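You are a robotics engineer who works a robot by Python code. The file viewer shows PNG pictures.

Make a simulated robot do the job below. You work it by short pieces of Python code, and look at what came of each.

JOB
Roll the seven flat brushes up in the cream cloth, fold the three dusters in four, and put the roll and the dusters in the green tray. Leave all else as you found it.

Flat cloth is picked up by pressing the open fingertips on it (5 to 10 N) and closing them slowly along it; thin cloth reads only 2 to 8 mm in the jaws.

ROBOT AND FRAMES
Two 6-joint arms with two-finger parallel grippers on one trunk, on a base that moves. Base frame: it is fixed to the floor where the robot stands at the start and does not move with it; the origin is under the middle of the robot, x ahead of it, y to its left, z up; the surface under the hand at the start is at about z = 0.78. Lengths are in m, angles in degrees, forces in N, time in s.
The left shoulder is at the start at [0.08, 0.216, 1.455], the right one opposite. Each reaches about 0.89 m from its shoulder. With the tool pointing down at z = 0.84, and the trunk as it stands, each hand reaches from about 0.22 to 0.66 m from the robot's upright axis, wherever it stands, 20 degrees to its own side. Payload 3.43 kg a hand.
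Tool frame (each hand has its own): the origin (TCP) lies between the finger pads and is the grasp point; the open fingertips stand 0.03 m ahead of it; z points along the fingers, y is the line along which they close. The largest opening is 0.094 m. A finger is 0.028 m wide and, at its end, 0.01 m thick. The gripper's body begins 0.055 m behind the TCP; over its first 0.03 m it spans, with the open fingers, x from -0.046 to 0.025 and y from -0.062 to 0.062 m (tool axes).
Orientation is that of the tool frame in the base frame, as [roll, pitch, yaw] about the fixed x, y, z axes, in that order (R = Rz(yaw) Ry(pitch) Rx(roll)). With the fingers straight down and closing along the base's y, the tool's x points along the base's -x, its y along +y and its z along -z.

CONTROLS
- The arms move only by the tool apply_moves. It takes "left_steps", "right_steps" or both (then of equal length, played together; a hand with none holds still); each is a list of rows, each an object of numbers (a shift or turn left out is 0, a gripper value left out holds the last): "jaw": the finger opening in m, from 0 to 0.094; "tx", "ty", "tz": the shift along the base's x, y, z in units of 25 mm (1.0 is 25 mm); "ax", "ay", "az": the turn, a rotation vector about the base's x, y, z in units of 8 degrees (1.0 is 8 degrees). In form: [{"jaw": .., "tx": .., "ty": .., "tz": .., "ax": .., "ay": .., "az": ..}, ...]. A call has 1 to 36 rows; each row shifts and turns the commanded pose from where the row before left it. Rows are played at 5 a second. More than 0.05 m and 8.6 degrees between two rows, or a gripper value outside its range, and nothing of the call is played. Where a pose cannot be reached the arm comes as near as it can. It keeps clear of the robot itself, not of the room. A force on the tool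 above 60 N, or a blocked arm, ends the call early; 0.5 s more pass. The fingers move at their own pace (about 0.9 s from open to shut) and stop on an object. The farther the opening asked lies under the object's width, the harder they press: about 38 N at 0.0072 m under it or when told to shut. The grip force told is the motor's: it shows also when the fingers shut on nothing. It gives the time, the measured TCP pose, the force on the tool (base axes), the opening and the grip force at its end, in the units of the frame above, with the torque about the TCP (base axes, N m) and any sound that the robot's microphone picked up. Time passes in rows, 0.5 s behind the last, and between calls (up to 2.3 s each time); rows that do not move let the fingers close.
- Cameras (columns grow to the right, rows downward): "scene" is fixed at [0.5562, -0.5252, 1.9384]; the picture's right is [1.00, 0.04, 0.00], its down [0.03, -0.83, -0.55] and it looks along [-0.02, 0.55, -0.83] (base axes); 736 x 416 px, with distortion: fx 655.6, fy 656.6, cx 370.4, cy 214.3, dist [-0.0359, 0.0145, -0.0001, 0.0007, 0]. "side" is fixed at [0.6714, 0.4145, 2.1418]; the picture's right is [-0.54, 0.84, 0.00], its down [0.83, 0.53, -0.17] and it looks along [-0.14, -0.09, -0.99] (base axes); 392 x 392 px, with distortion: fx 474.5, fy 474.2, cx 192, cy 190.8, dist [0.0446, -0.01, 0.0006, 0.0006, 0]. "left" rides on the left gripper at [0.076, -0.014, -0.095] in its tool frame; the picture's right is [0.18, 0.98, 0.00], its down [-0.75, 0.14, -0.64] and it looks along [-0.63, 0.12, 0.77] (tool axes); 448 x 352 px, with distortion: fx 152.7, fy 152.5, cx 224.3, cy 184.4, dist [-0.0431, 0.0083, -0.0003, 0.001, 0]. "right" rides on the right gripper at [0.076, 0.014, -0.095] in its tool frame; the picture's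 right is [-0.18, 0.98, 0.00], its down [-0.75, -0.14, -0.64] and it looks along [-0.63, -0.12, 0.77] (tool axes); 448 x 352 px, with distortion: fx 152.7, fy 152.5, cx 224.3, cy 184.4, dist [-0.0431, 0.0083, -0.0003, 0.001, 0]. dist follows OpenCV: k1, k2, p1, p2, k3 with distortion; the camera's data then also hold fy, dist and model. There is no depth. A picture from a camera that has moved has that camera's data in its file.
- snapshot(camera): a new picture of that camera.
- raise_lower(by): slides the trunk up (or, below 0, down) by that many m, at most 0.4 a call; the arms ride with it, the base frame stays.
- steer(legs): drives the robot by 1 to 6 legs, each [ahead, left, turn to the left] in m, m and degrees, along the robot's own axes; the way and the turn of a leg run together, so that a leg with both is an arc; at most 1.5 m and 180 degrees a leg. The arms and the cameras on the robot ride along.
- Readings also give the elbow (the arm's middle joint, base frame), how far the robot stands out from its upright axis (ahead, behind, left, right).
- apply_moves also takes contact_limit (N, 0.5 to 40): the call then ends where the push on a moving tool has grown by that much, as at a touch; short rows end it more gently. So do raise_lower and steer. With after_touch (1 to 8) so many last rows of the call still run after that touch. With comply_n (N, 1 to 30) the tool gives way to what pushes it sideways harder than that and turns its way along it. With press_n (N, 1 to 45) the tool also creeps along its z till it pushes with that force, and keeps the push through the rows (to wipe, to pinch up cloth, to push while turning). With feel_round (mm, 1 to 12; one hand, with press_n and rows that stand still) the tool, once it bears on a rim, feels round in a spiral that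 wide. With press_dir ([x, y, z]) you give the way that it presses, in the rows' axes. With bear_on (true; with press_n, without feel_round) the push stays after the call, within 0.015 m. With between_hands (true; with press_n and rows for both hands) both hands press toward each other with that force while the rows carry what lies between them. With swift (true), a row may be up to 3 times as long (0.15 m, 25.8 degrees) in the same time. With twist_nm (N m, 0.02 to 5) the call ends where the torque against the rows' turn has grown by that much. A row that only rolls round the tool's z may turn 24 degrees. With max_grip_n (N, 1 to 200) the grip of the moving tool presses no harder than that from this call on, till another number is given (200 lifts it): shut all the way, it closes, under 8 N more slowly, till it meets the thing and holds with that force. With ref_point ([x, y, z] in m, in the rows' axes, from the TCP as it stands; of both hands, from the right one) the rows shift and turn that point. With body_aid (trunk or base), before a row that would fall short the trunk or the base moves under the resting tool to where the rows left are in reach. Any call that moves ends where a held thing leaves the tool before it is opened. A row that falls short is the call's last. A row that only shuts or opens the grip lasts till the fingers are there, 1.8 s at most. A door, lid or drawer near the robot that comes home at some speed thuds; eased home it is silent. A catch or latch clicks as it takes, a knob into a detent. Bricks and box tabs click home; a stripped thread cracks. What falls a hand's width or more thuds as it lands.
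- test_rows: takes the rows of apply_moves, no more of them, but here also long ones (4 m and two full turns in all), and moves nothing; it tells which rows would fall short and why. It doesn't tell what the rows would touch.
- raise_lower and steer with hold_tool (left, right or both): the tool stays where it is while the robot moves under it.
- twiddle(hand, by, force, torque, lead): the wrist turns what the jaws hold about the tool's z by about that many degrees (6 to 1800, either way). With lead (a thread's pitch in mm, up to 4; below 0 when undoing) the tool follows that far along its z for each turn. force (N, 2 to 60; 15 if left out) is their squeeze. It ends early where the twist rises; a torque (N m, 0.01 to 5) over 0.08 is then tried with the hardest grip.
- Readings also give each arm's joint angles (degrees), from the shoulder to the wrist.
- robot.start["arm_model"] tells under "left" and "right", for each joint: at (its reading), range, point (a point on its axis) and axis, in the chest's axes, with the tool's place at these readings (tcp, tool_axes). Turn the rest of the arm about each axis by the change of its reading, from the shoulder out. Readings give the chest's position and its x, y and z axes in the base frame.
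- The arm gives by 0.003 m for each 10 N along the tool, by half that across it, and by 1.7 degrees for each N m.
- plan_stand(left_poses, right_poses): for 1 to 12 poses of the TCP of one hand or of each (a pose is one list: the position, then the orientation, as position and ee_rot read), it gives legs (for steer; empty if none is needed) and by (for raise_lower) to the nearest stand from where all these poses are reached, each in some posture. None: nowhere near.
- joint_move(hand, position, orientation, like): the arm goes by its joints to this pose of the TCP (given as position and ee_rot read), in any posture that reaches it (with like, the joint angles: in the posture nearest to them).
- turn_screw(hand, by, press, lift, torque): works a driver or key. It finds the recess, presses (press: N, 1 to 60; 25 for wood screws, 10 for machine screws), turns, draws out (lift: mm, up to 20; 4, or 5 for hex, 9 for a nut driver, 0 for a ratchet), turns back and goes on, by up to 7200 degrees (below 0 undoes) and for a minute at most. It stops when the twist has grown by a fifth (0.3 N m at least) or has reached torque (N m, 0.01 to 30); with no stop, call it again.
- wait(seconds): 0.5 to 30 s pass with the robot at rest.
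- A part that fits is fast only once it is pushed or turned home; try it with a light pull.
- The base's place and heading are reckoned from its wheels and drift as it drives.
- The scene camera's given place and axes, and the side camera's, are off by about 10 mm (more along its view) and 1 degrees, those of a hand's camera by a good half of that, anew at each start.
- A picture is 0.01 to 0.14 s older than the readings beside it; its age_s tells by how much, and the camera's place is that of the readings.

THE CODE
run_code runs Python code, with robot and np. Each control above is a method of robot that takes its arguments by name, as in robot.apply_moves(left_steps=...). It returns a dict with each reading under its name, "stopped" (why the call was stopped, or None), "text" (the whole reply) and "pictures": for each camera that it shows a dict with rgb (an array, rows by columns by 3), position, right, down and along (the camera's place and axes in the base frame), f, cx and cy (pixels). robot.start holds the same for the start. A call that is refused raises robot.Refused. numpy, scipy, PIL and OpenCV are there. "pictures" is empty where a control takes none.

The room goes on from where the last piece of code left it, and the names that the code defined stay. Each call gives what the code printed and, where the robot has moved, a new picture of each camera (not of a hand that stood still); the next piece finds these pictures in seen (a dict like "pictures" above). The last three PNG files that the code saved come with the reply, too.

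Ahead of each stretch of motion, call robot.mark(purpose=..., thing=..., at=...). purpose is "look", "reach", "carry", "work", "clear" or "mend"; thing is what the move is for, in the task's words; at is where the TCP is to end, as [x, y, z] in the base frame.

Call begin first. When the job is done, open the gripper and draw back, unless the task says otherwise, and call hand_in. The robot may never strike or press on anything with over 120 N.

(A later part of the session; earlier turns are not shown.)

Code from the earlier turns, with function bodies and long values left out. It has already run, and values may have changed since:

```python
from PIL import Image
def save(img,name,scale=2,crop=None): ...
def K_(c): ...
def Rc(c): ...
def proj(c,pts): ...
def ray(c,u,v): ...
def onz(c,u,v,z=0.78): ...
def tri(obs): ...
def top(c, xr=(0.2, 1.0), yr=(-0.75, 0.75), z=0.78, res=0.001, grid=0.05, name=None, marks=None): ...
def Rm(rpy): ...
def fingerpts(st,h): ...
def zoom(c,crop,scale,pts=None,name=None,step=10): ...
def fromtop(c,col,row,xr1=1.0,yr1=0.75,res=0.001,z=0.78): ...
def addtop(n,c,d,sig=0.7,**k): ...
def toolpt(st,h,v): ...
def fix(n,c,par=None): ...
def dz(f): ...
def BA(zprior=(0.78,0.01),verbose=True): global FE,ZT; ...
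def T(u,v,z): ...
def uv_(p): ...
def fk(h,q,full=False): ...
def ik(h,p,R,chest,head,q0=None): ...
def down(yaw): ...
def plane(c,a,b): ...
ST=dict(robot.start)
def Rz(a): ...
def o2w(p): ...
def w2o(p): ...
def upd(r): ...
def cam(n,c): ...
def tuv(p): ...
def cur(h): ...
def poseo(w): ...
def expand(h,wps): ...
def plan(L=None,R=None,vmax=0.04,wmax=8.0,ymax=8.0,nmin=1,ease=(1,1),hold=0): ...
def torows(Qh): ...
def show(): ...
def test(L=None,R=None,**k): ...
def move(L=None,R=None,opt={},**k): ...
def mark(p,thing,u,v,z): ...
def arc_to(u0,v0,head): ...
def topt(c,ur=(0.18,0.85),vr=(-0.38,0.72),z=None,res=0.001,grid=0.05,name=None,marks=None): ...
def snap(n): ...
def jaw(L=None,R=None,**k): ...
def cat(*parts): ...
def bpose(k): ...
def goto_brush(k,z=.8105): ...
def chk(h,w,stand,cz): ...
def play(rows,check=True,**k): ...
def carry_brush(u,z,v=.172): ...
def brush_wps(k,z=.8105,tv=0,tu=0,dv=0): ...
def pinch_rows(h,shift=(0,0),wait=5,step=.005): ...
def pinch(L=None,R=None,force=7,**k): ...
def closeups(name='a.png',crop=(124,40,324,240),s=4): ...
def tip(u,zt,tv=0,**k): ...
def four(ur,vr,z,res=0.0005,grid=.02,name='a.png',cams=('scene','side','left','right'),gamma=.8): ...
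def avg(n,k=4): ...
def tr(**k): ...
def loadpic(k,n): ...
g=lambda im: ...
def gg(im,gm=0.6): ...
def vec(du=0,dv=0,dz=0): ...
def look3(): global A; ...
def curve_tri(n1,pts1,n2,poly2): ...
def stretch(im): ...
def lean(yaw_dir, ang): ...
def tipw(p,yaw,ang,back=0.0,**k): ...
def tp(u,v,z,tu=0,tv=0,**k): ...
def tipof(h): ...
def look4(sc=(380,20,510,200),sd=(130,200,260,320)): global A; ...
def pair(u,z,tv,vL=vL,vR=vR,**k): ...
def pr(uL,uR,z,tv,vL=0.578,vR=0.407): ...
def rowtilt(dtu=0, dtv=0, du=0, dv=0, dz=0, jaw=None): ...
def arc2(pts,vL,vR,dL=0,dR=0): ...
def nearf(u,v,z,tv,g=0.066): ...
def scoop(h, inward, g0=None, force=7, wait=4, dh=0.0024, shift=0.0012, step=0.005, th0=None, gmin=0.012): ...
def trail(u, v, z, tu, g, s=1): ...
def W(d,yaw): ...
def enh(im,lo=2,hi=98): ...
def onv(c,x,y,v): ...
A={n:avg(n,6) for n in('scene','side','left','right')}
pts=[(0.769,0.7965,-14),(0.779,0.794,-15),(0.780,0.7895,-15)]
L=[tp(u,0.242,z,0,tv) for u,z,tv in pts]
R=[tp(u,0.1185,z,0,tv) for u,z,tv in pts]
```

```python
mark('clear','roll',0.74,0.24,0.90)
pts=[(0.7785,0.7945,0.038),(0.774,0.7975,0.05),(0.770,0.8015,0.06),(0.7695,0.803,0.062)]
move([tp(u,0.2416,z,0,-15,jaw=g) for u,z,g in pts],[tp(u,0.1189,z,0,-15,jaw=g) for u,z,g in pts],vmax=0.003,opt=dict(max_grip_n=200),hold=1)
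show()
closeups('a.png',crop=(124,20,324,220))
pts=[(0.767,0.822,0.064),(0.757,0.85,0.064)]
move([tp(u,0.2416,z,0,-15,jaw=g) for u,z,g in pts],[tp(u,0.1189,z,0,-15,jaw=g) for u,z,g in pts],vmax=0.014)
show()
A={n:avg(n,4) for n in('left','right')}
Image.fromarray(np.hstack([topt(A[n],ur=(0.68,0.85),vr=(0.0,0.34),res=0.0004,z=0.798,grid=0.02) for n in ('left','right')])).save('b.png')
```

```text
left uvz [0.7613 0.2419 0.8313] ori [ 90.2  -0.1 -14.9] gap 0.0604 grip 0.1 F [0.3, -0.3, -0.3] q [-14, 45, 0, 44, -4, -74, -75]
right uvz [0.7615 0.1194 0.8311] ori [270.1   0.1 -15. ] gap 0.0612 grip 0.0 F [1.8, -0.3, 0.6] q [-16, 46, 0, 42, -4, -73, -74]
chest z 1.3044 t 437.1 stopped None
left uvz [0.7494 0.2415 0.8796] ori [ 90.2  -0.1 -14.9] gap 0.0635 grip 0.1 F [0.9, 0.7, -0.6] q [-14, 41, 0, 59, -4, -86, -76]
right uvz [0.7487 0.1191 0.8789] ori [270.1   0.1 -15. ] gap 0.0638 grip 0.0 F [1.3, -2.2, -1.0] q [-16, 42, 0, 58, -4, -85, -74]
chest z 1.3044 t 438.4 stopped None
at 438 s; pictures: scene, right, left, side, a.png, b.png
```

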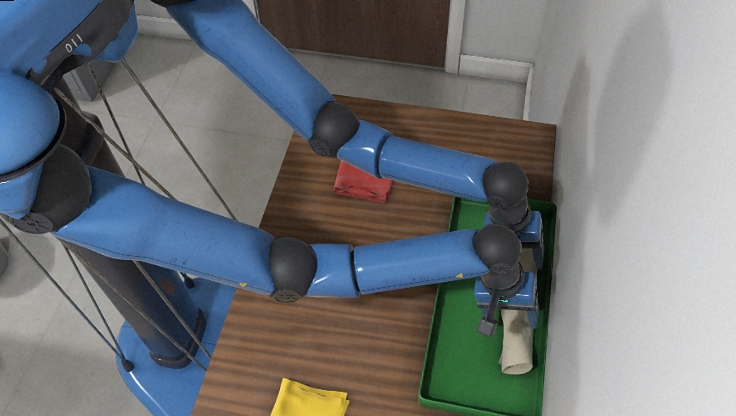

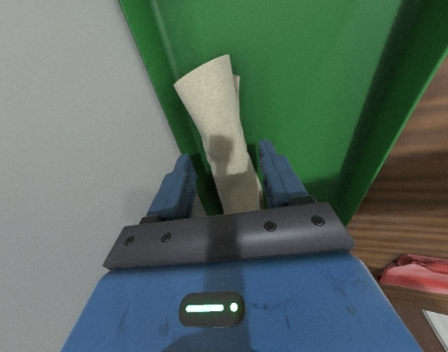

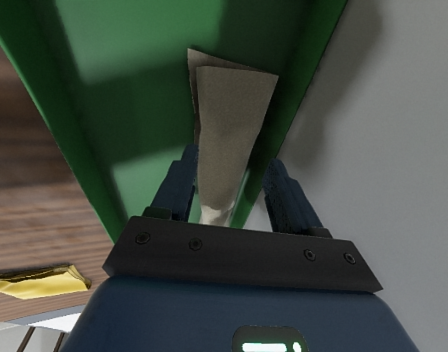

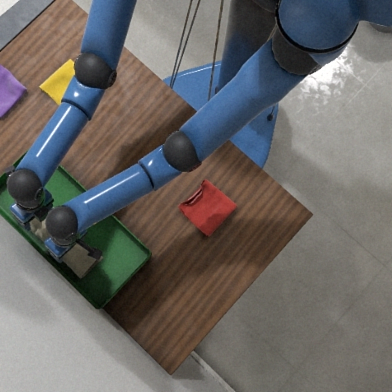

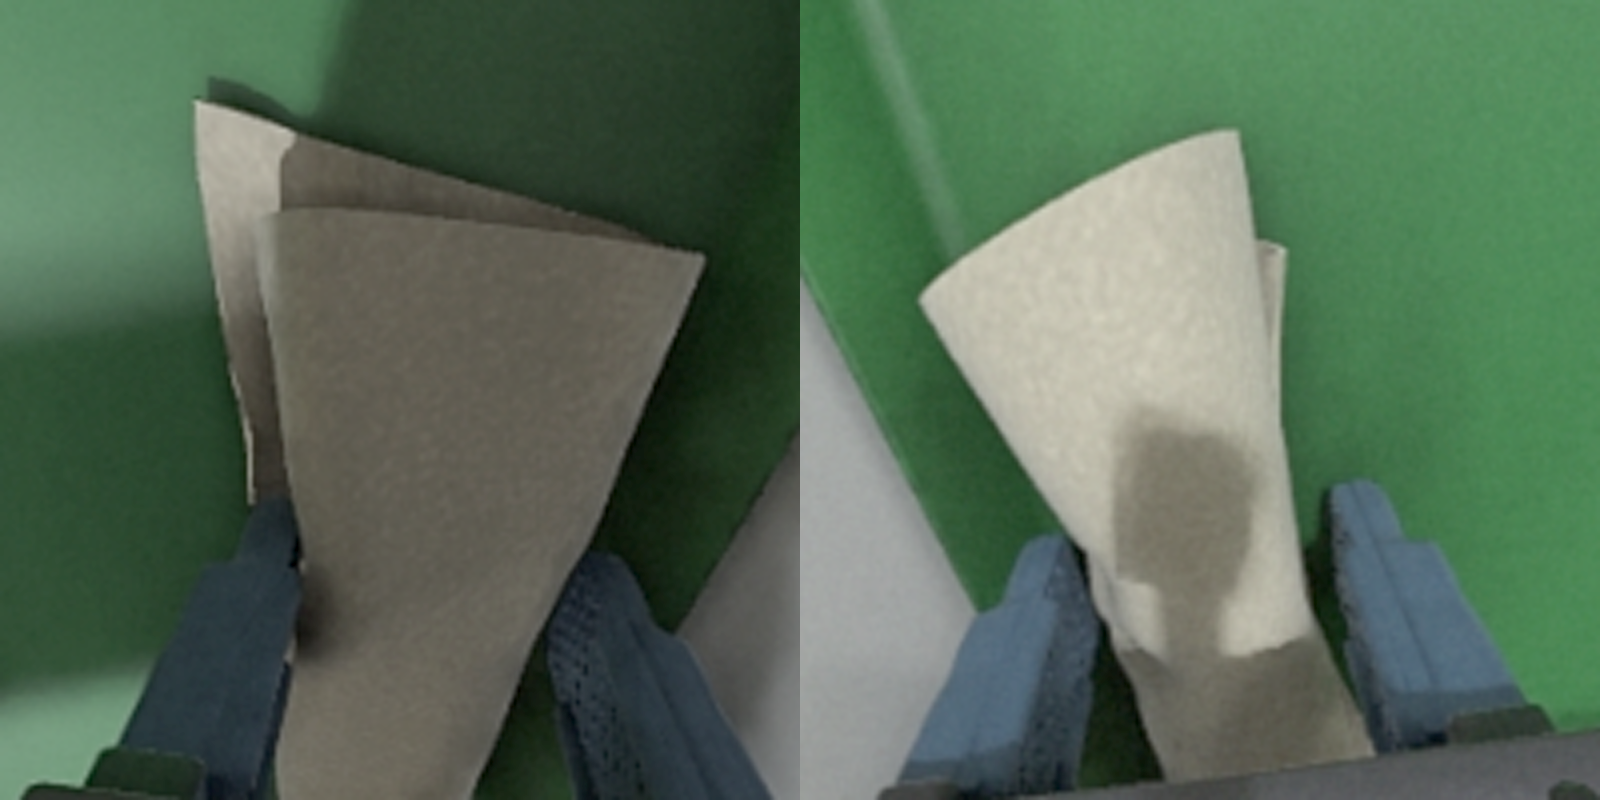

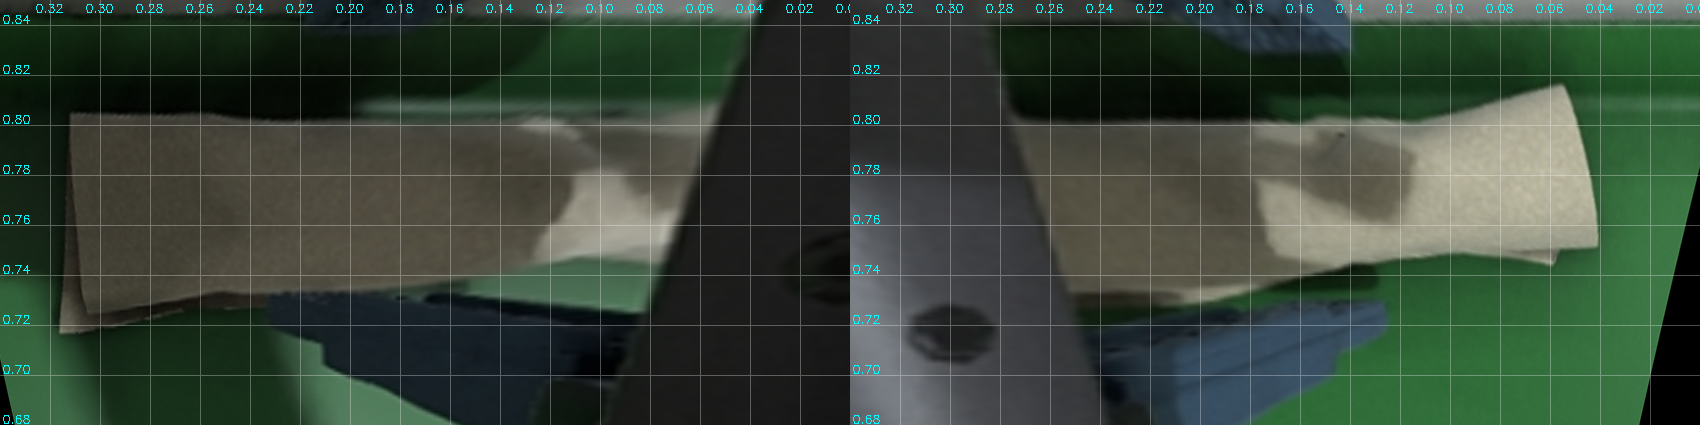

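```python
st=(0.048,0.174,-10)
for nm,h,w in[('purple pick','right',tp(0.58,-0.21,0.782,-8,0)),('purple up','right',tp(0.58,-0.22,0.87,-10,0)),('purple hang','right',tp(0.64,-0.1,0.915,-10,0)),('purple hang2','right',tp(0.685,-0.03,0.91,-10,0)),('purple end','right',tp(0.685,0.055,0.80,-22,0)),
              ('yellow pre','right',tp(0.43,-0.15,0.815,4,0)),('yellow up','right',tp(0.45,-0.12,0.865,20,0)),('yellow 2','right',tp(0.53,0.0,0.90,20,0)),('yellow 3','right',tp(0.6,0.12,0.915,20,0)),('yellow hang','right',tp(0.685,0.25,0.88,20,0)),('yellow end','right',tp(0.685,0.16,0.80,22,0)),
              ('red pre','left',tp(0.415,0.475,0.815,-4,0)),('red up','left',tp(0.44,0.44,0.865,-20,0)),('red 2','left',tp(0.53,0.38,0.90,-20,-5)),('red 3','left',tp(0.6,0.32,0.915,-15,0)),('red hang','left',tp(0.685,0.26,0.88,-10,0)),('red end','left',tp(0.685,0.35,0.80,-15,0))]:
    print(' ',nm,[chk(h,W(w,180),st,cz)[:2] for cz in(1.35,1.37)])
```

```text
purple pick [([17, 19, 0, 77, -8, -93, -17], 0.0), ([17, 19, 0, 73, -8, -90, -17], 0.0)]
  purple up [([17, 21, 0, 90, -10, -107, -20], 0.0), ([17, 20, 0, 87, -10, -104, -20], 0.0)]
  purple hang [([2, 29, 0, 85, -11, -113, -6], 0.0), ([2, 28, 0, 83, -11, -110, -6], 0.0)]
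  purple hang2 [([-5, 37, 0, 71, -10, -108, 2], 0.0), ([-5, 36, 0, 68, -10, -105, 3], 0.0)]
  purple end [([-18, 46, 0, 31, -21, -85, 22], 0.0), ([-18, 53, 0, 12, -22, -74, 26], 0.5)]
  yellow pre [([22, -4, 0, 112, 4, -110, -21], 0.0), ([22, -4, 0, 109, 4, -106, -21], 0.0)]
  yellow up [([26, 0, 0, 113, 21, -115, -17], 19.0), ([26, 0, 0, 110, 20, -115, -18], 9.3)]
  yellow 2 [([6, 10, 0, 108, 23, -115, 5], 10.5), ([5, 10, 0, 105, 22, -115, 4], 0.9)]
  yellow 3 [([-10, 23, 0, 92, 21, -111, 18], 0.0), ([-10, 22, 0, 90, 21, -108, 17], 0.0)]
  yellow hang [([-21, 44, 0, 51, 19, -87, 21], 0.0), ([-21, 44, 0, 47, 19, -84, 20], 0.0)]
  yellow end [([-12, 39, 0, 44, 22, -79, 8], 0.0), ([-12, 41, 0, 37, 22, -74, 6], 0.0)]
  red pre [([20, -7, 0, 115, 4, -109, -18], 0.0), ([20, -8, 0, 112, 4, -106, -18], 0.0)]
  red up [([23, -3, 0, 117, 21, -115, -13], 16.3), ([23, -2, 0, 113, 21, -115, -14], 6.7)]
  red 2 [([11, 9, 0, 110, 23, -115, 0], 2.4), ([10, 8, 0, 108, 22, -113, -1], 0.0)]
  red 3 [([-1, 22, 0, 95, 17, -115, 9], 3.2), ([-1, 21, 0, 93, 16, -113, 8], 0.0)]
  red hang [([-9, 37, 0, 65, 10, -100, 11], 0.0), ([-9, 36, 0, 62, 10, -97, 10], 0.0)]
  red end [([2, 36, 0, 52, 15, -88, -3], 0.0), ([2, 37, 0, 46, 15, -84, -4], 0.0)]
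at 438 s; pictures: none, as the robot has not moved
```

```python
mark('reach','purple duster',0.58,-0.212,0.85)
upd(robot.raise_lower(by=0.05))
L=[tp(0.68,0.33,0.895,0,-10,yaw=112,jaw=0.06),tp(0.52,0.45,0.86,-2,-3,yaw=155,jaw=0.055),tp(0.415,0.476,0.82,-4,0,yaw=180,jaw=0.052)]
R=[tp(0.70,0.01,0.895,0,-10,yaw=248,jaw=0.06),tp(0.62,-0.14,0.865,-2,-3,yaw=205,jaw=0.055),tp(0.58,-0.212,0.82,-4,0,yaw=180,jaw=0.052)]
move(L,R,vmax=0.04)
show(); print(tipof('left'),tipof('right'))
A={n:avg(n,4) for n in('left','right','scene','side')}
Image.fromarray(np.hstack([topt(A['left'],ur=(0.32,0.52),vr=(0.35,0.55),res=0.0003,z=0.787,grid=0.01),topt(A['right'],ur=(0.48,0.68),vr=(-0.34,-0.14),res=0.0003,z=0.787,grid=0.01)])).save('a.png')
Image.fromarray(np.hstack([topt(A[n],ur=(0.58,0.86),vr=(-0.08,0.44),res=0.0007,z=0.795,grid=0.02) for n in('scene','side')])).save('b.png')
```

```text
left uvz [0.4149 0.4773 0.8506] ori [179.7  -3.8   0. ] gap 0.0517 grip 0.0 F [0.6, -1.5, 0.8] q [20, -7, 0, 116, 4, -110, -19]
right uvz [ 0.5798 -0.2103  0.8505] ori [180.   -4.3   0.3] gap 0.054 grip 0.0 F [0.5, 0.4, 2.4] q [19, 20, 0, 82, -4, -101, -19]
chest z 1.3541 t 443.0 stopped None
[0.4148 0.4753 0.8207] [ 0.5796 -0.2126  0.8206]
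at 443 s; pictures: scene, right, left, side, a.png, b.png
```

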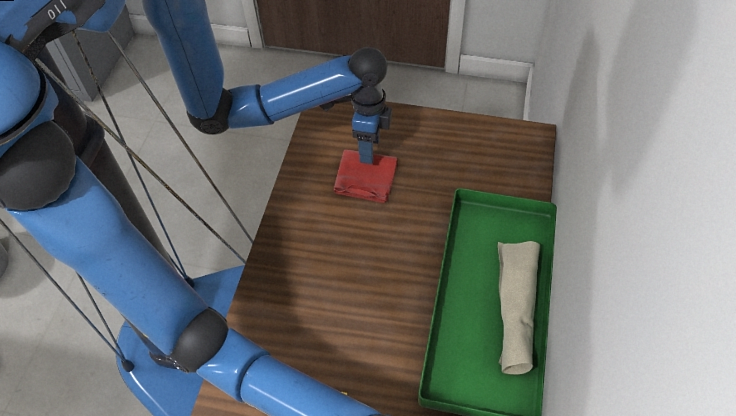

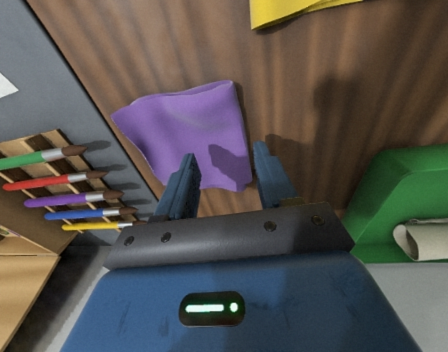

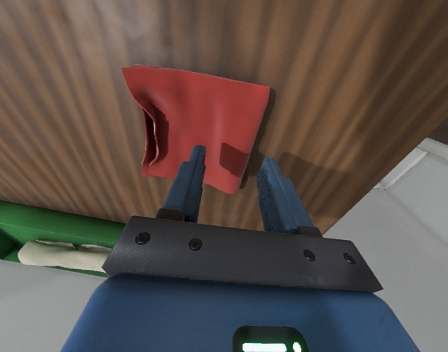

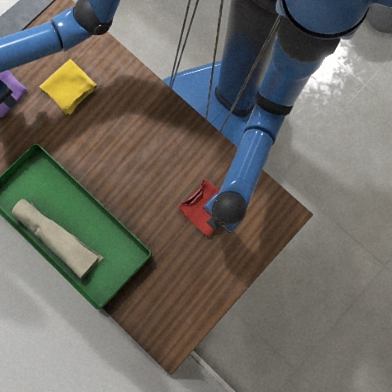

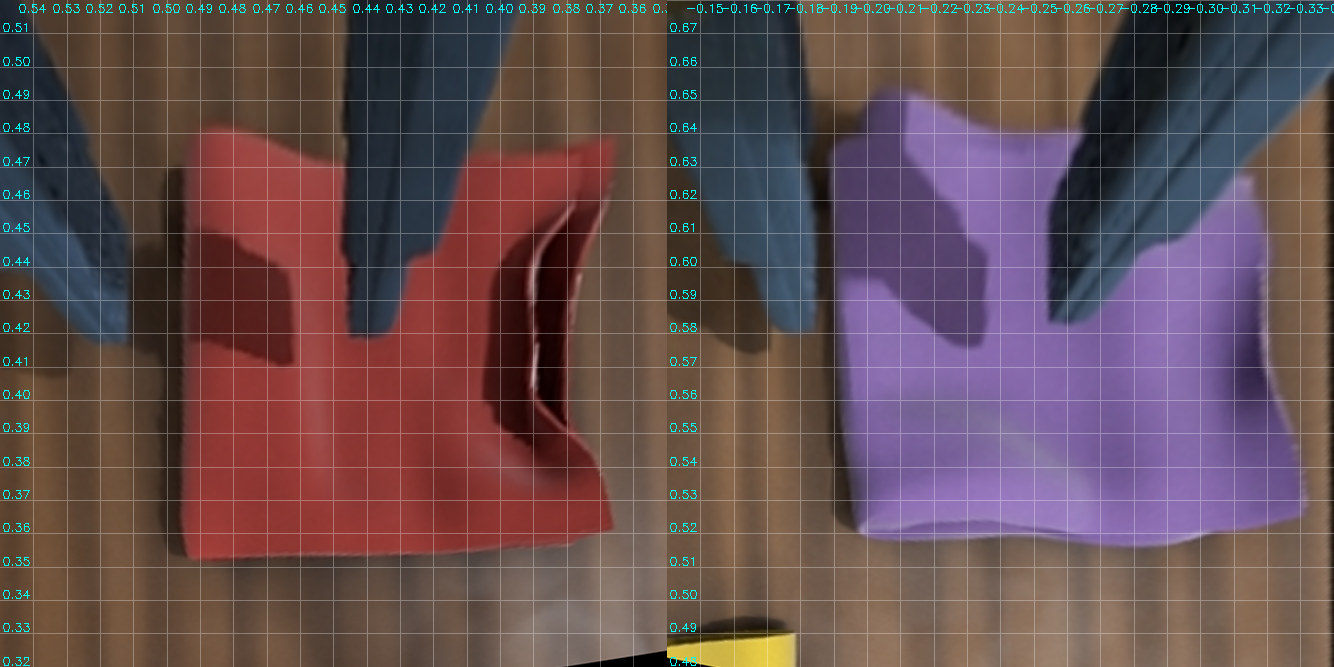

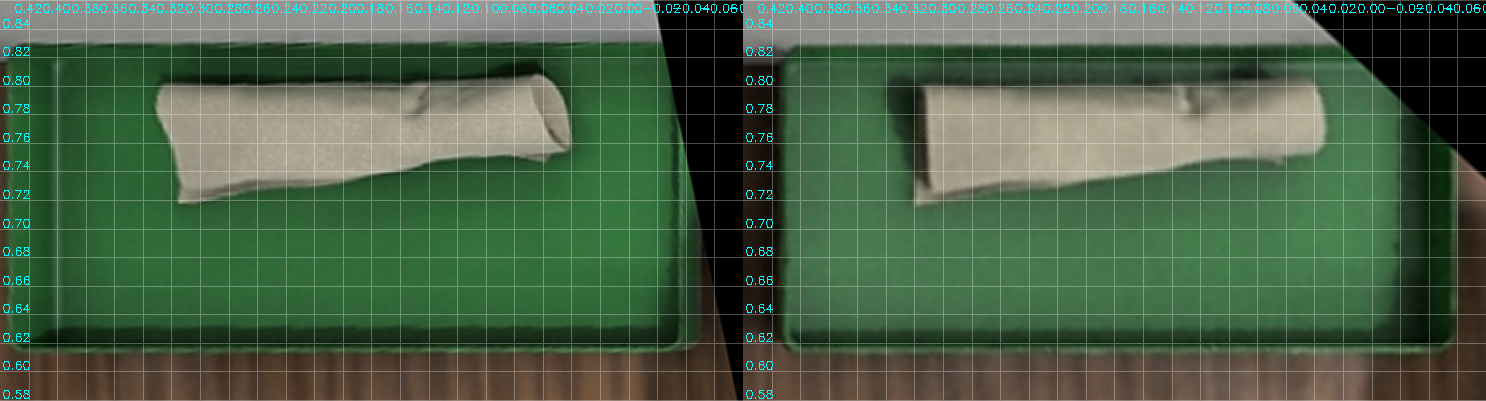

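```python
def scoop4(h,inward,force=7,wait=4,dh=0.0034,shift=0.0012,step=0.005,cap=9,gmin=0.014):
    g=ST[h+'_finger_gap']; c=cur(h); iu,iv=inward; th=c[4]*iv-c[5]*iu
    rows=[{'tx':0.0} for _ in range(wait)]
    while g>0:
        g=g-step if g-step>gmin else 0.0
        t=max(th,min(cap,np.degrees(dh/(max(g,0.014)+0.006)))); d=t-th; th=t
        rows.append(rowtilt(dtu=d*iv,dtv=-d*iu,du=shift*iu,dv=shift*iv,jaw=g))
    rows+=[{'jaw':0.0}]*3
    return play({h:rows},check=False,press_n=force,press_dir=[0,0,-1],max_grip_n=200)
mark('reach','purple duster',0.579,-0.22,0.814)
move(R=[tp(0.579,-0.214,0.787,-3.8,0,yaw=180)],vmax=0.016)
print(tipof('right'),ST['right_contact_force'])
im0=enh(zoom(snap('right'),(150,70,290,215),6))
scoop4('right',(0,-1))
show(); print(tipof('right'))
A={n:avg(n,6) for n in('right','side')}
Image.fromarray(np.hstack([im0,enh(zoom(A['right'],(130,70,270,215),6))])).save('a.png')
four((0.48,0.68),(-0.36,-0.14),0.787,res=0.0004,grid=0.02,name='b.png',cams=('side','right'))
```

```text
[ 0.5788 -0.2134  0.7871] [2.1, -1.6, 2.8]
left uvz [0.414  0.478  0.8509] ori [179.6  -3.8   0. ] gap 0.0517 grip 0.0 F [0.4, -0.8, 0.6] q [20, -7, 0, 116, 4, -110, -19]
right uvz [ 0.579  -0.2193  0.8121] ori [180.   -9.   -0.2] gap 0.0065 grip 16.0 F [1.7, 1.9, 6.6] q [18, 19, 0, 76, -8, -92, -18]
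chest z 1.3542 t 447.5 stopped None
[ 0.5791 -0.224   0.7825]
at 448 s; pictures: scene, right, side, a.png, b.png
```

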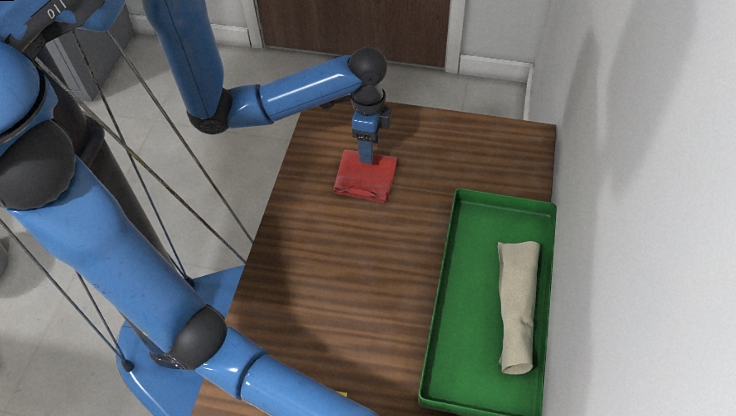

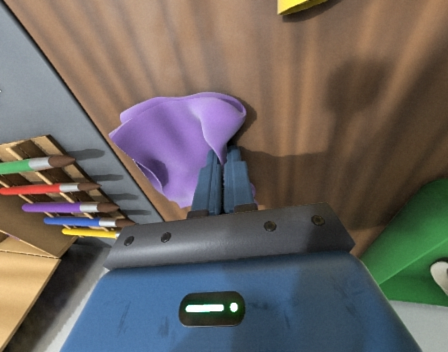

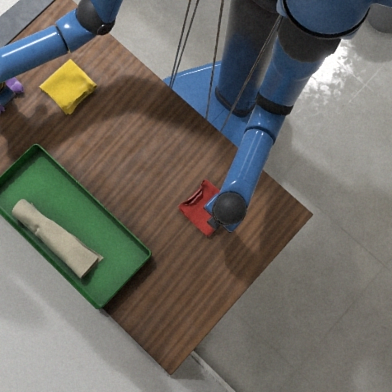

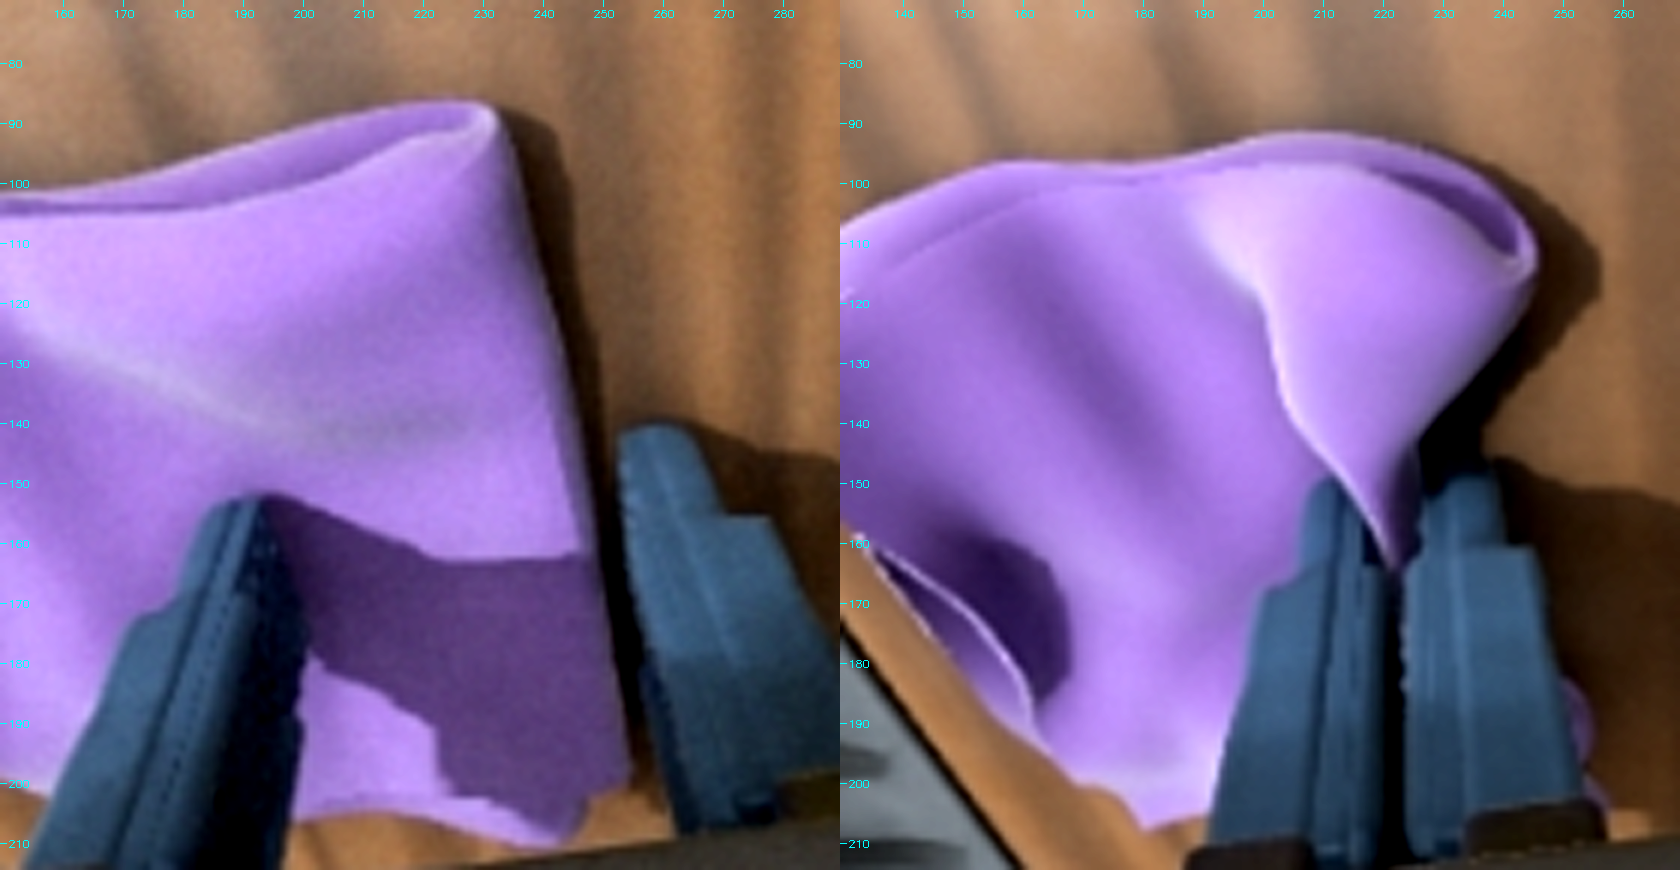

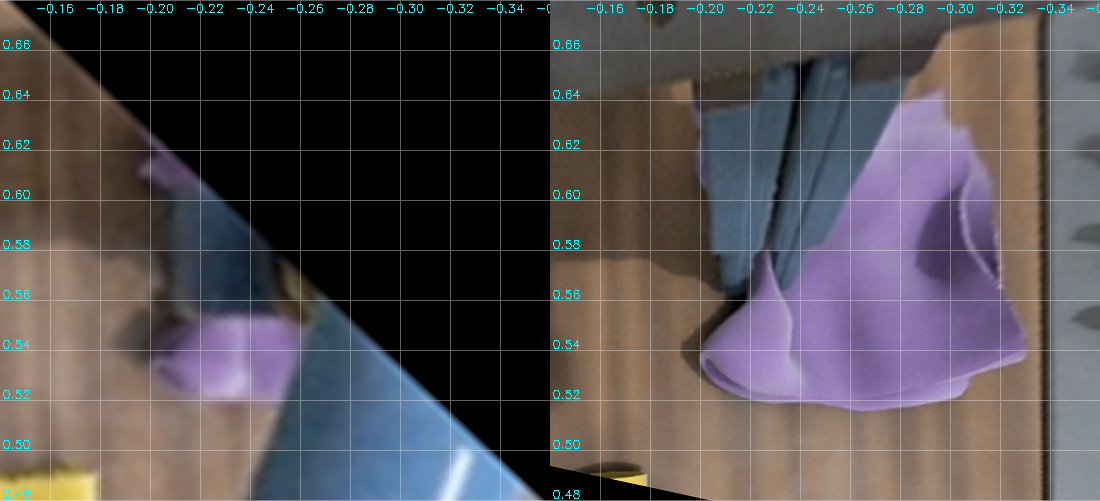

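```python
mark('carry','purple duster',0.59,-0.21,0.91)
move(R=[tp(0.579,-0.227,0.81,-9,0),tp(0.58,-0.232,0.85,-10,0),tp(0.59,-0.215,0.885,-12,0)],vmax=0.016)
show(); print(tipof('right'))
A={n:avg(n,3) for n in('right','side')}
Image.fromarray(enh(zoom(A['right'],(150,60,290,215),7))).save('a.png')
Image.fromarray(enh(gg(zoom(A['side'],(0,50,50,130),12),0.6))).save('b.png')
```

```text
left uvz [0.4147 0.4774 0.8509] ori [179.6  -3.7   0. ] gap 0.0517 grip 0.1 F [0.1, -1.0, -0.1] q [20, -7, 0, 116, 4, -110, -19]
right uvz [ 0.5899 -0.2092  0.9107] ori [180.1 -12.1  -0.1] gap 0.0065 grip 16.2 F [0.0, -0.8, 0.4] q [15, 22, 0, 90, -12, -108, -19]
chest z 1.3541 t 449.9 stopped None
[ 0.59   -0.2155  0.8814]
at 450 s; pictures: scene, right, side, a.png, b.png
```

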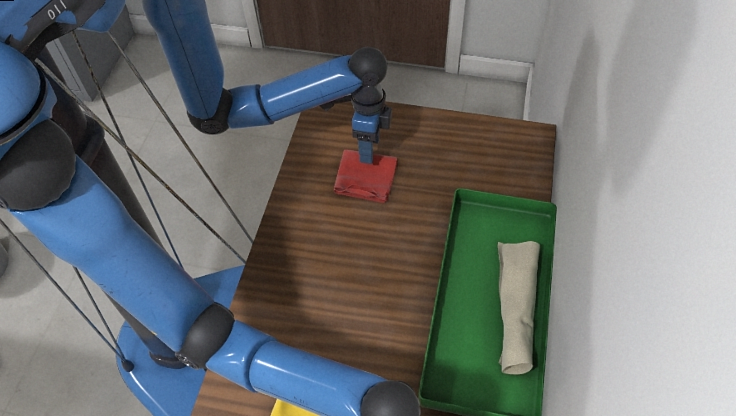

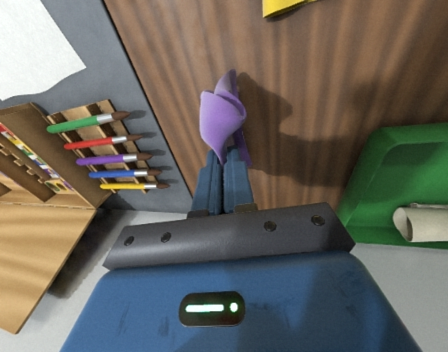

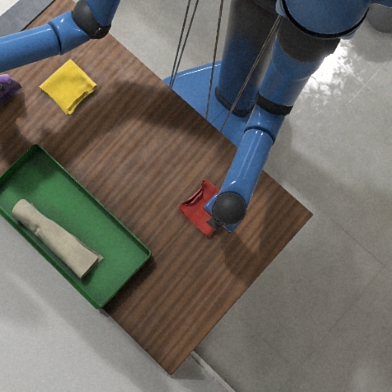

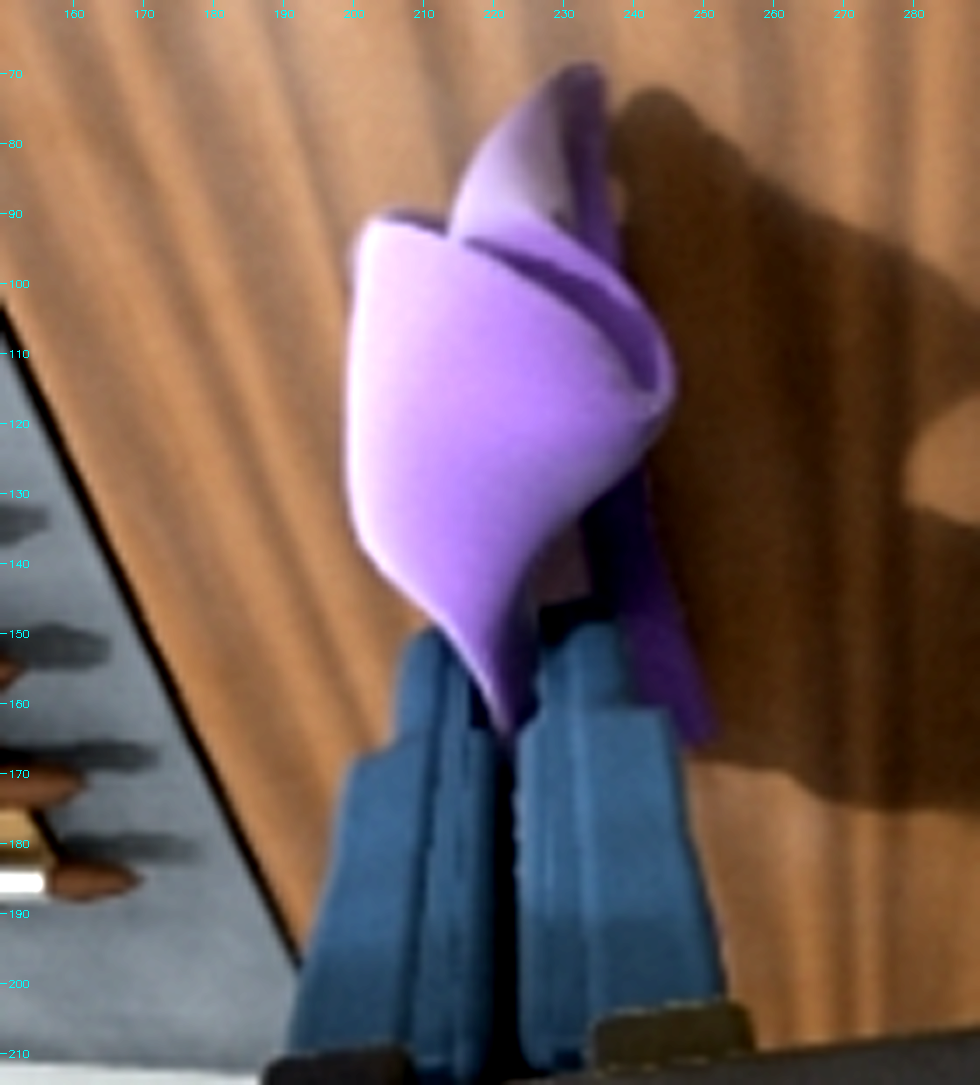

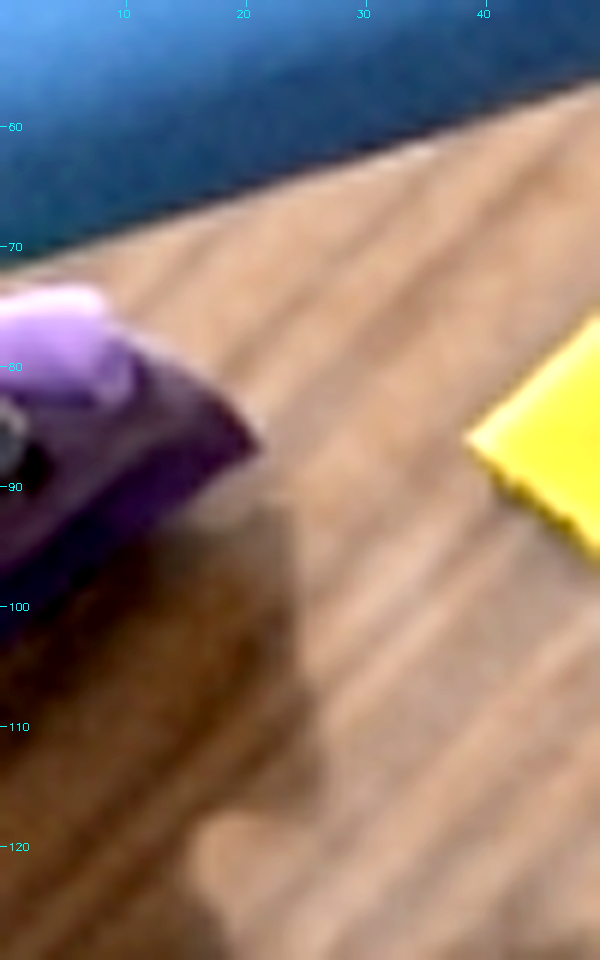

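```python
mark('carry','purple duster',0.683,-0.005,0.91)
move(R=[tp(0.625,-0.15,0.916,-12,-2),tp(0.672,-0.06,0.92,-12,0),tp(0.682,-0.017,0.908,-12,0),tp(0.683,-0.013,0.882,-12,0)],vmax=0.022)
show(); print(tipof('right'))
A={n:avg(n,3) for n in('right','side','scene')}
Image.fromarray(enh(zoom(A['right'],(150,40,300,215),6))).save('a.png')
Image.fromarray(np.hstack([gg(zoom(A['side'],(0,130,70,220),9),0.7),gg(zoom(A['scene'],(410,326,520,416),9),0.7)])).save('b.png')
```

```text
left uvz [0.4147 0.4774 0.8508] ori [179.6  -3.7   0. ] gap 0.0517 grip 0.0 F [0.2, -1.1, -0.3] q [20, -7, 0, 116, 4, -110, -19]
right uvz [ 0.6828 -0.0065  0.9113] ori [180.2 -12.1   0.1] gap 0.0065 grip 16.2 F [0.8, 0.3, 2.4] q [-8, 36, 0, 66, -12, -104, 5]
chest z 1.3541 t 453.6 stopped None
[ 0.6827 -0.0128  0.882 ]
at 454 s; pictures: scene, right, side, a.png, b.png
```

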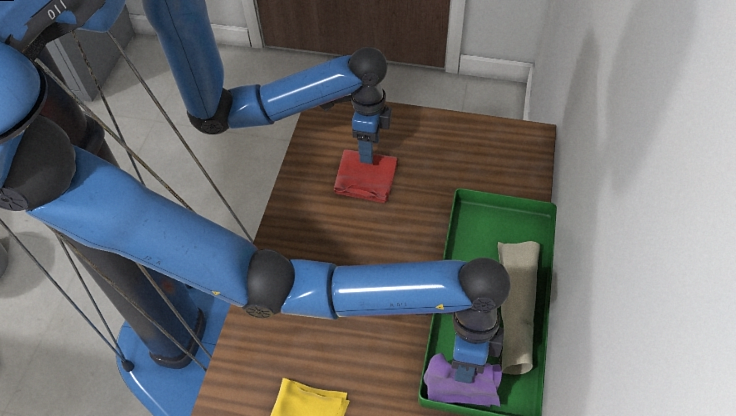

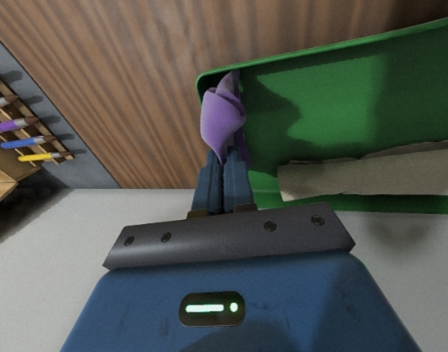

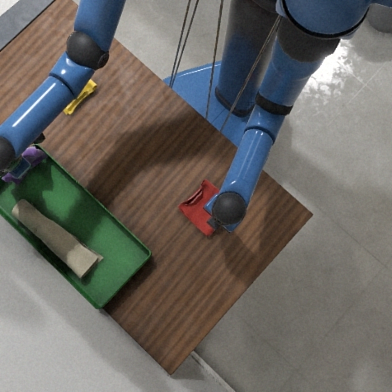

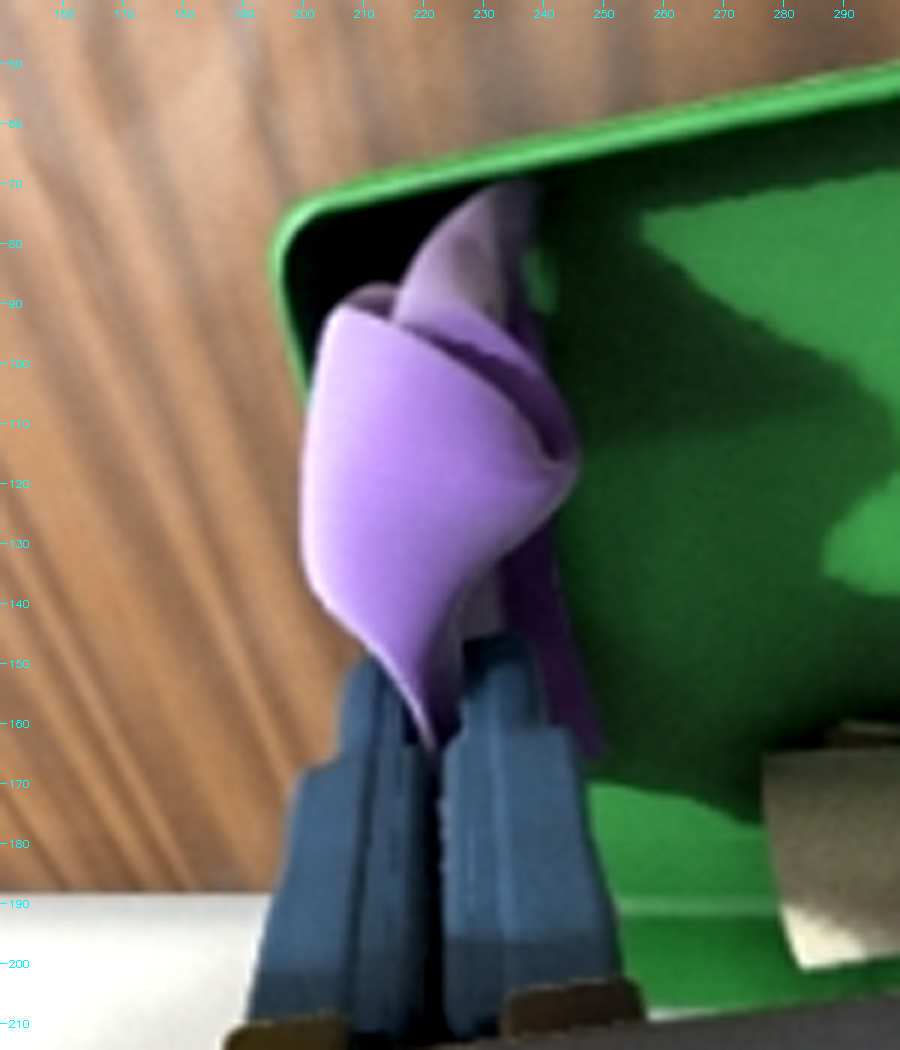

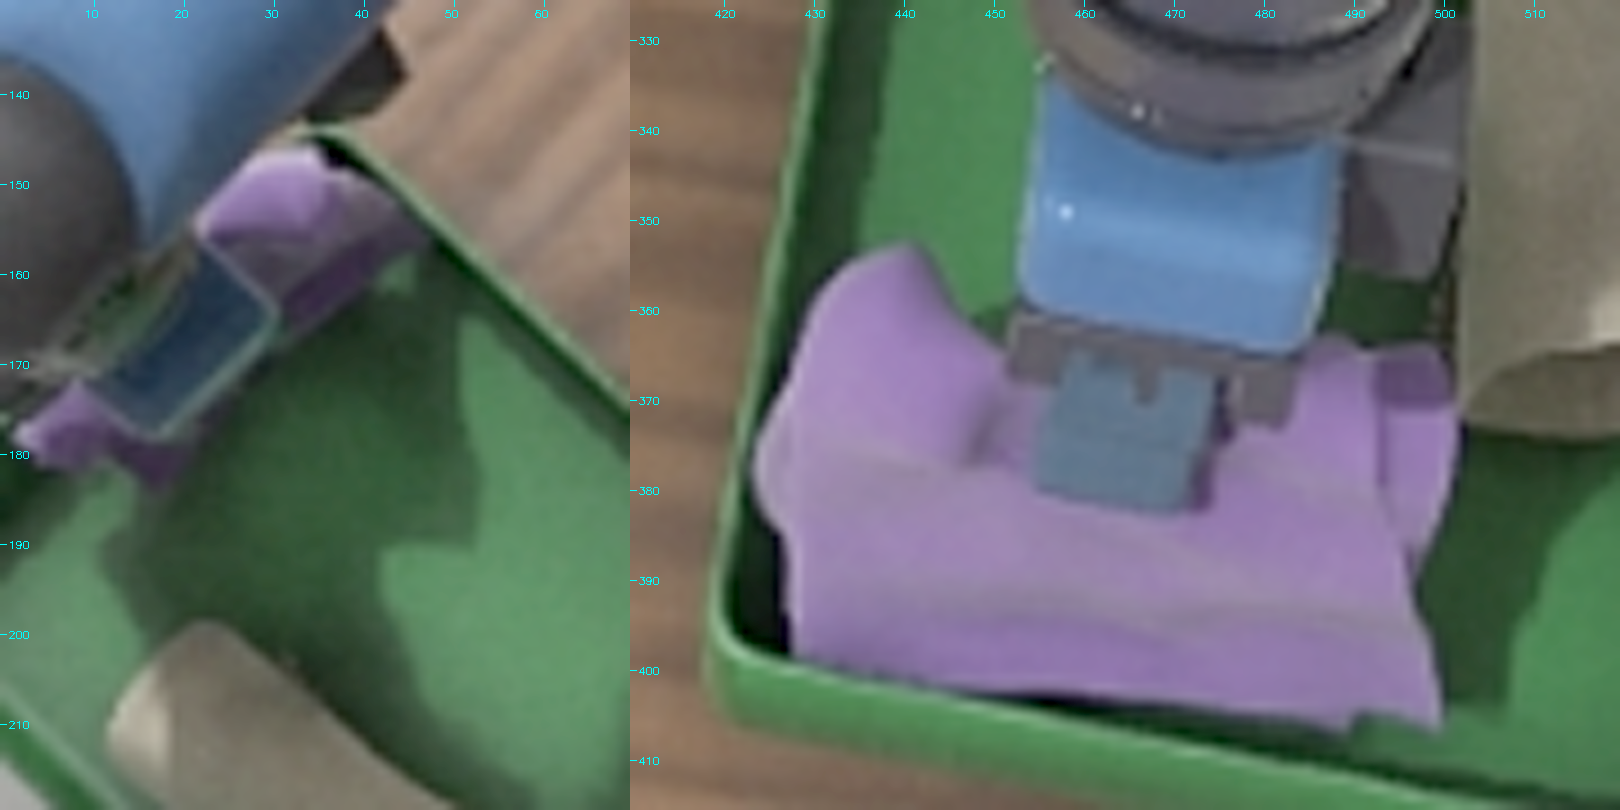

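```python
mark('carry','purple duster',0.686,0.079,0.83)
R=[tp(u,v,z,tu,-1) for u,v,z,tu in[(0.685,-0.011,0.871,-13),(0.686,0.004,0.863,-15),(0.686,0.029,0.851,-18),(0.686,0.052,0.831,-20),(0.686,0.065,0.813,-21),(0.686,0.068,0.802,-21)]]
move(R=R,vmax=0.013)
show(); print(tipof('right'))
A={n:avg(n,3) for n in('right','side','scene')}
Image.fromarray(enh(zoom(A['right'],(120,60,290,215),6))).save('a.png')
Image.fromarray(np.hstack([gg(zoom(A['side'],(0,135,80,225),9),0.7),gg(zoom(A['scene'],(410,326,520,416),9),0.7)])).save('b.png')
```

```text
left uvz [0.4146 0.4775 0.8508] ori [179.6  -3.8   0. ] gap 0.0517 grip 0.0 F [0.3, -1.0, -0.3] q [20, -7, 0, 116, 4, -110, -19]
right uvz [0.6854 0.0782 0.8308] ori [180.1 -20.8  -1. ] gap 0.0065 grip 15.6 F [0.7, -2.3, 2.1] q [-19, 45, 0, 33, -20, -84, 22]
chest z 1.3541 t 457.0 stopped None
[0.6859 0.0676 0.8028]
at 457 s; pictures: scene, right, side, a.png, b.png
```

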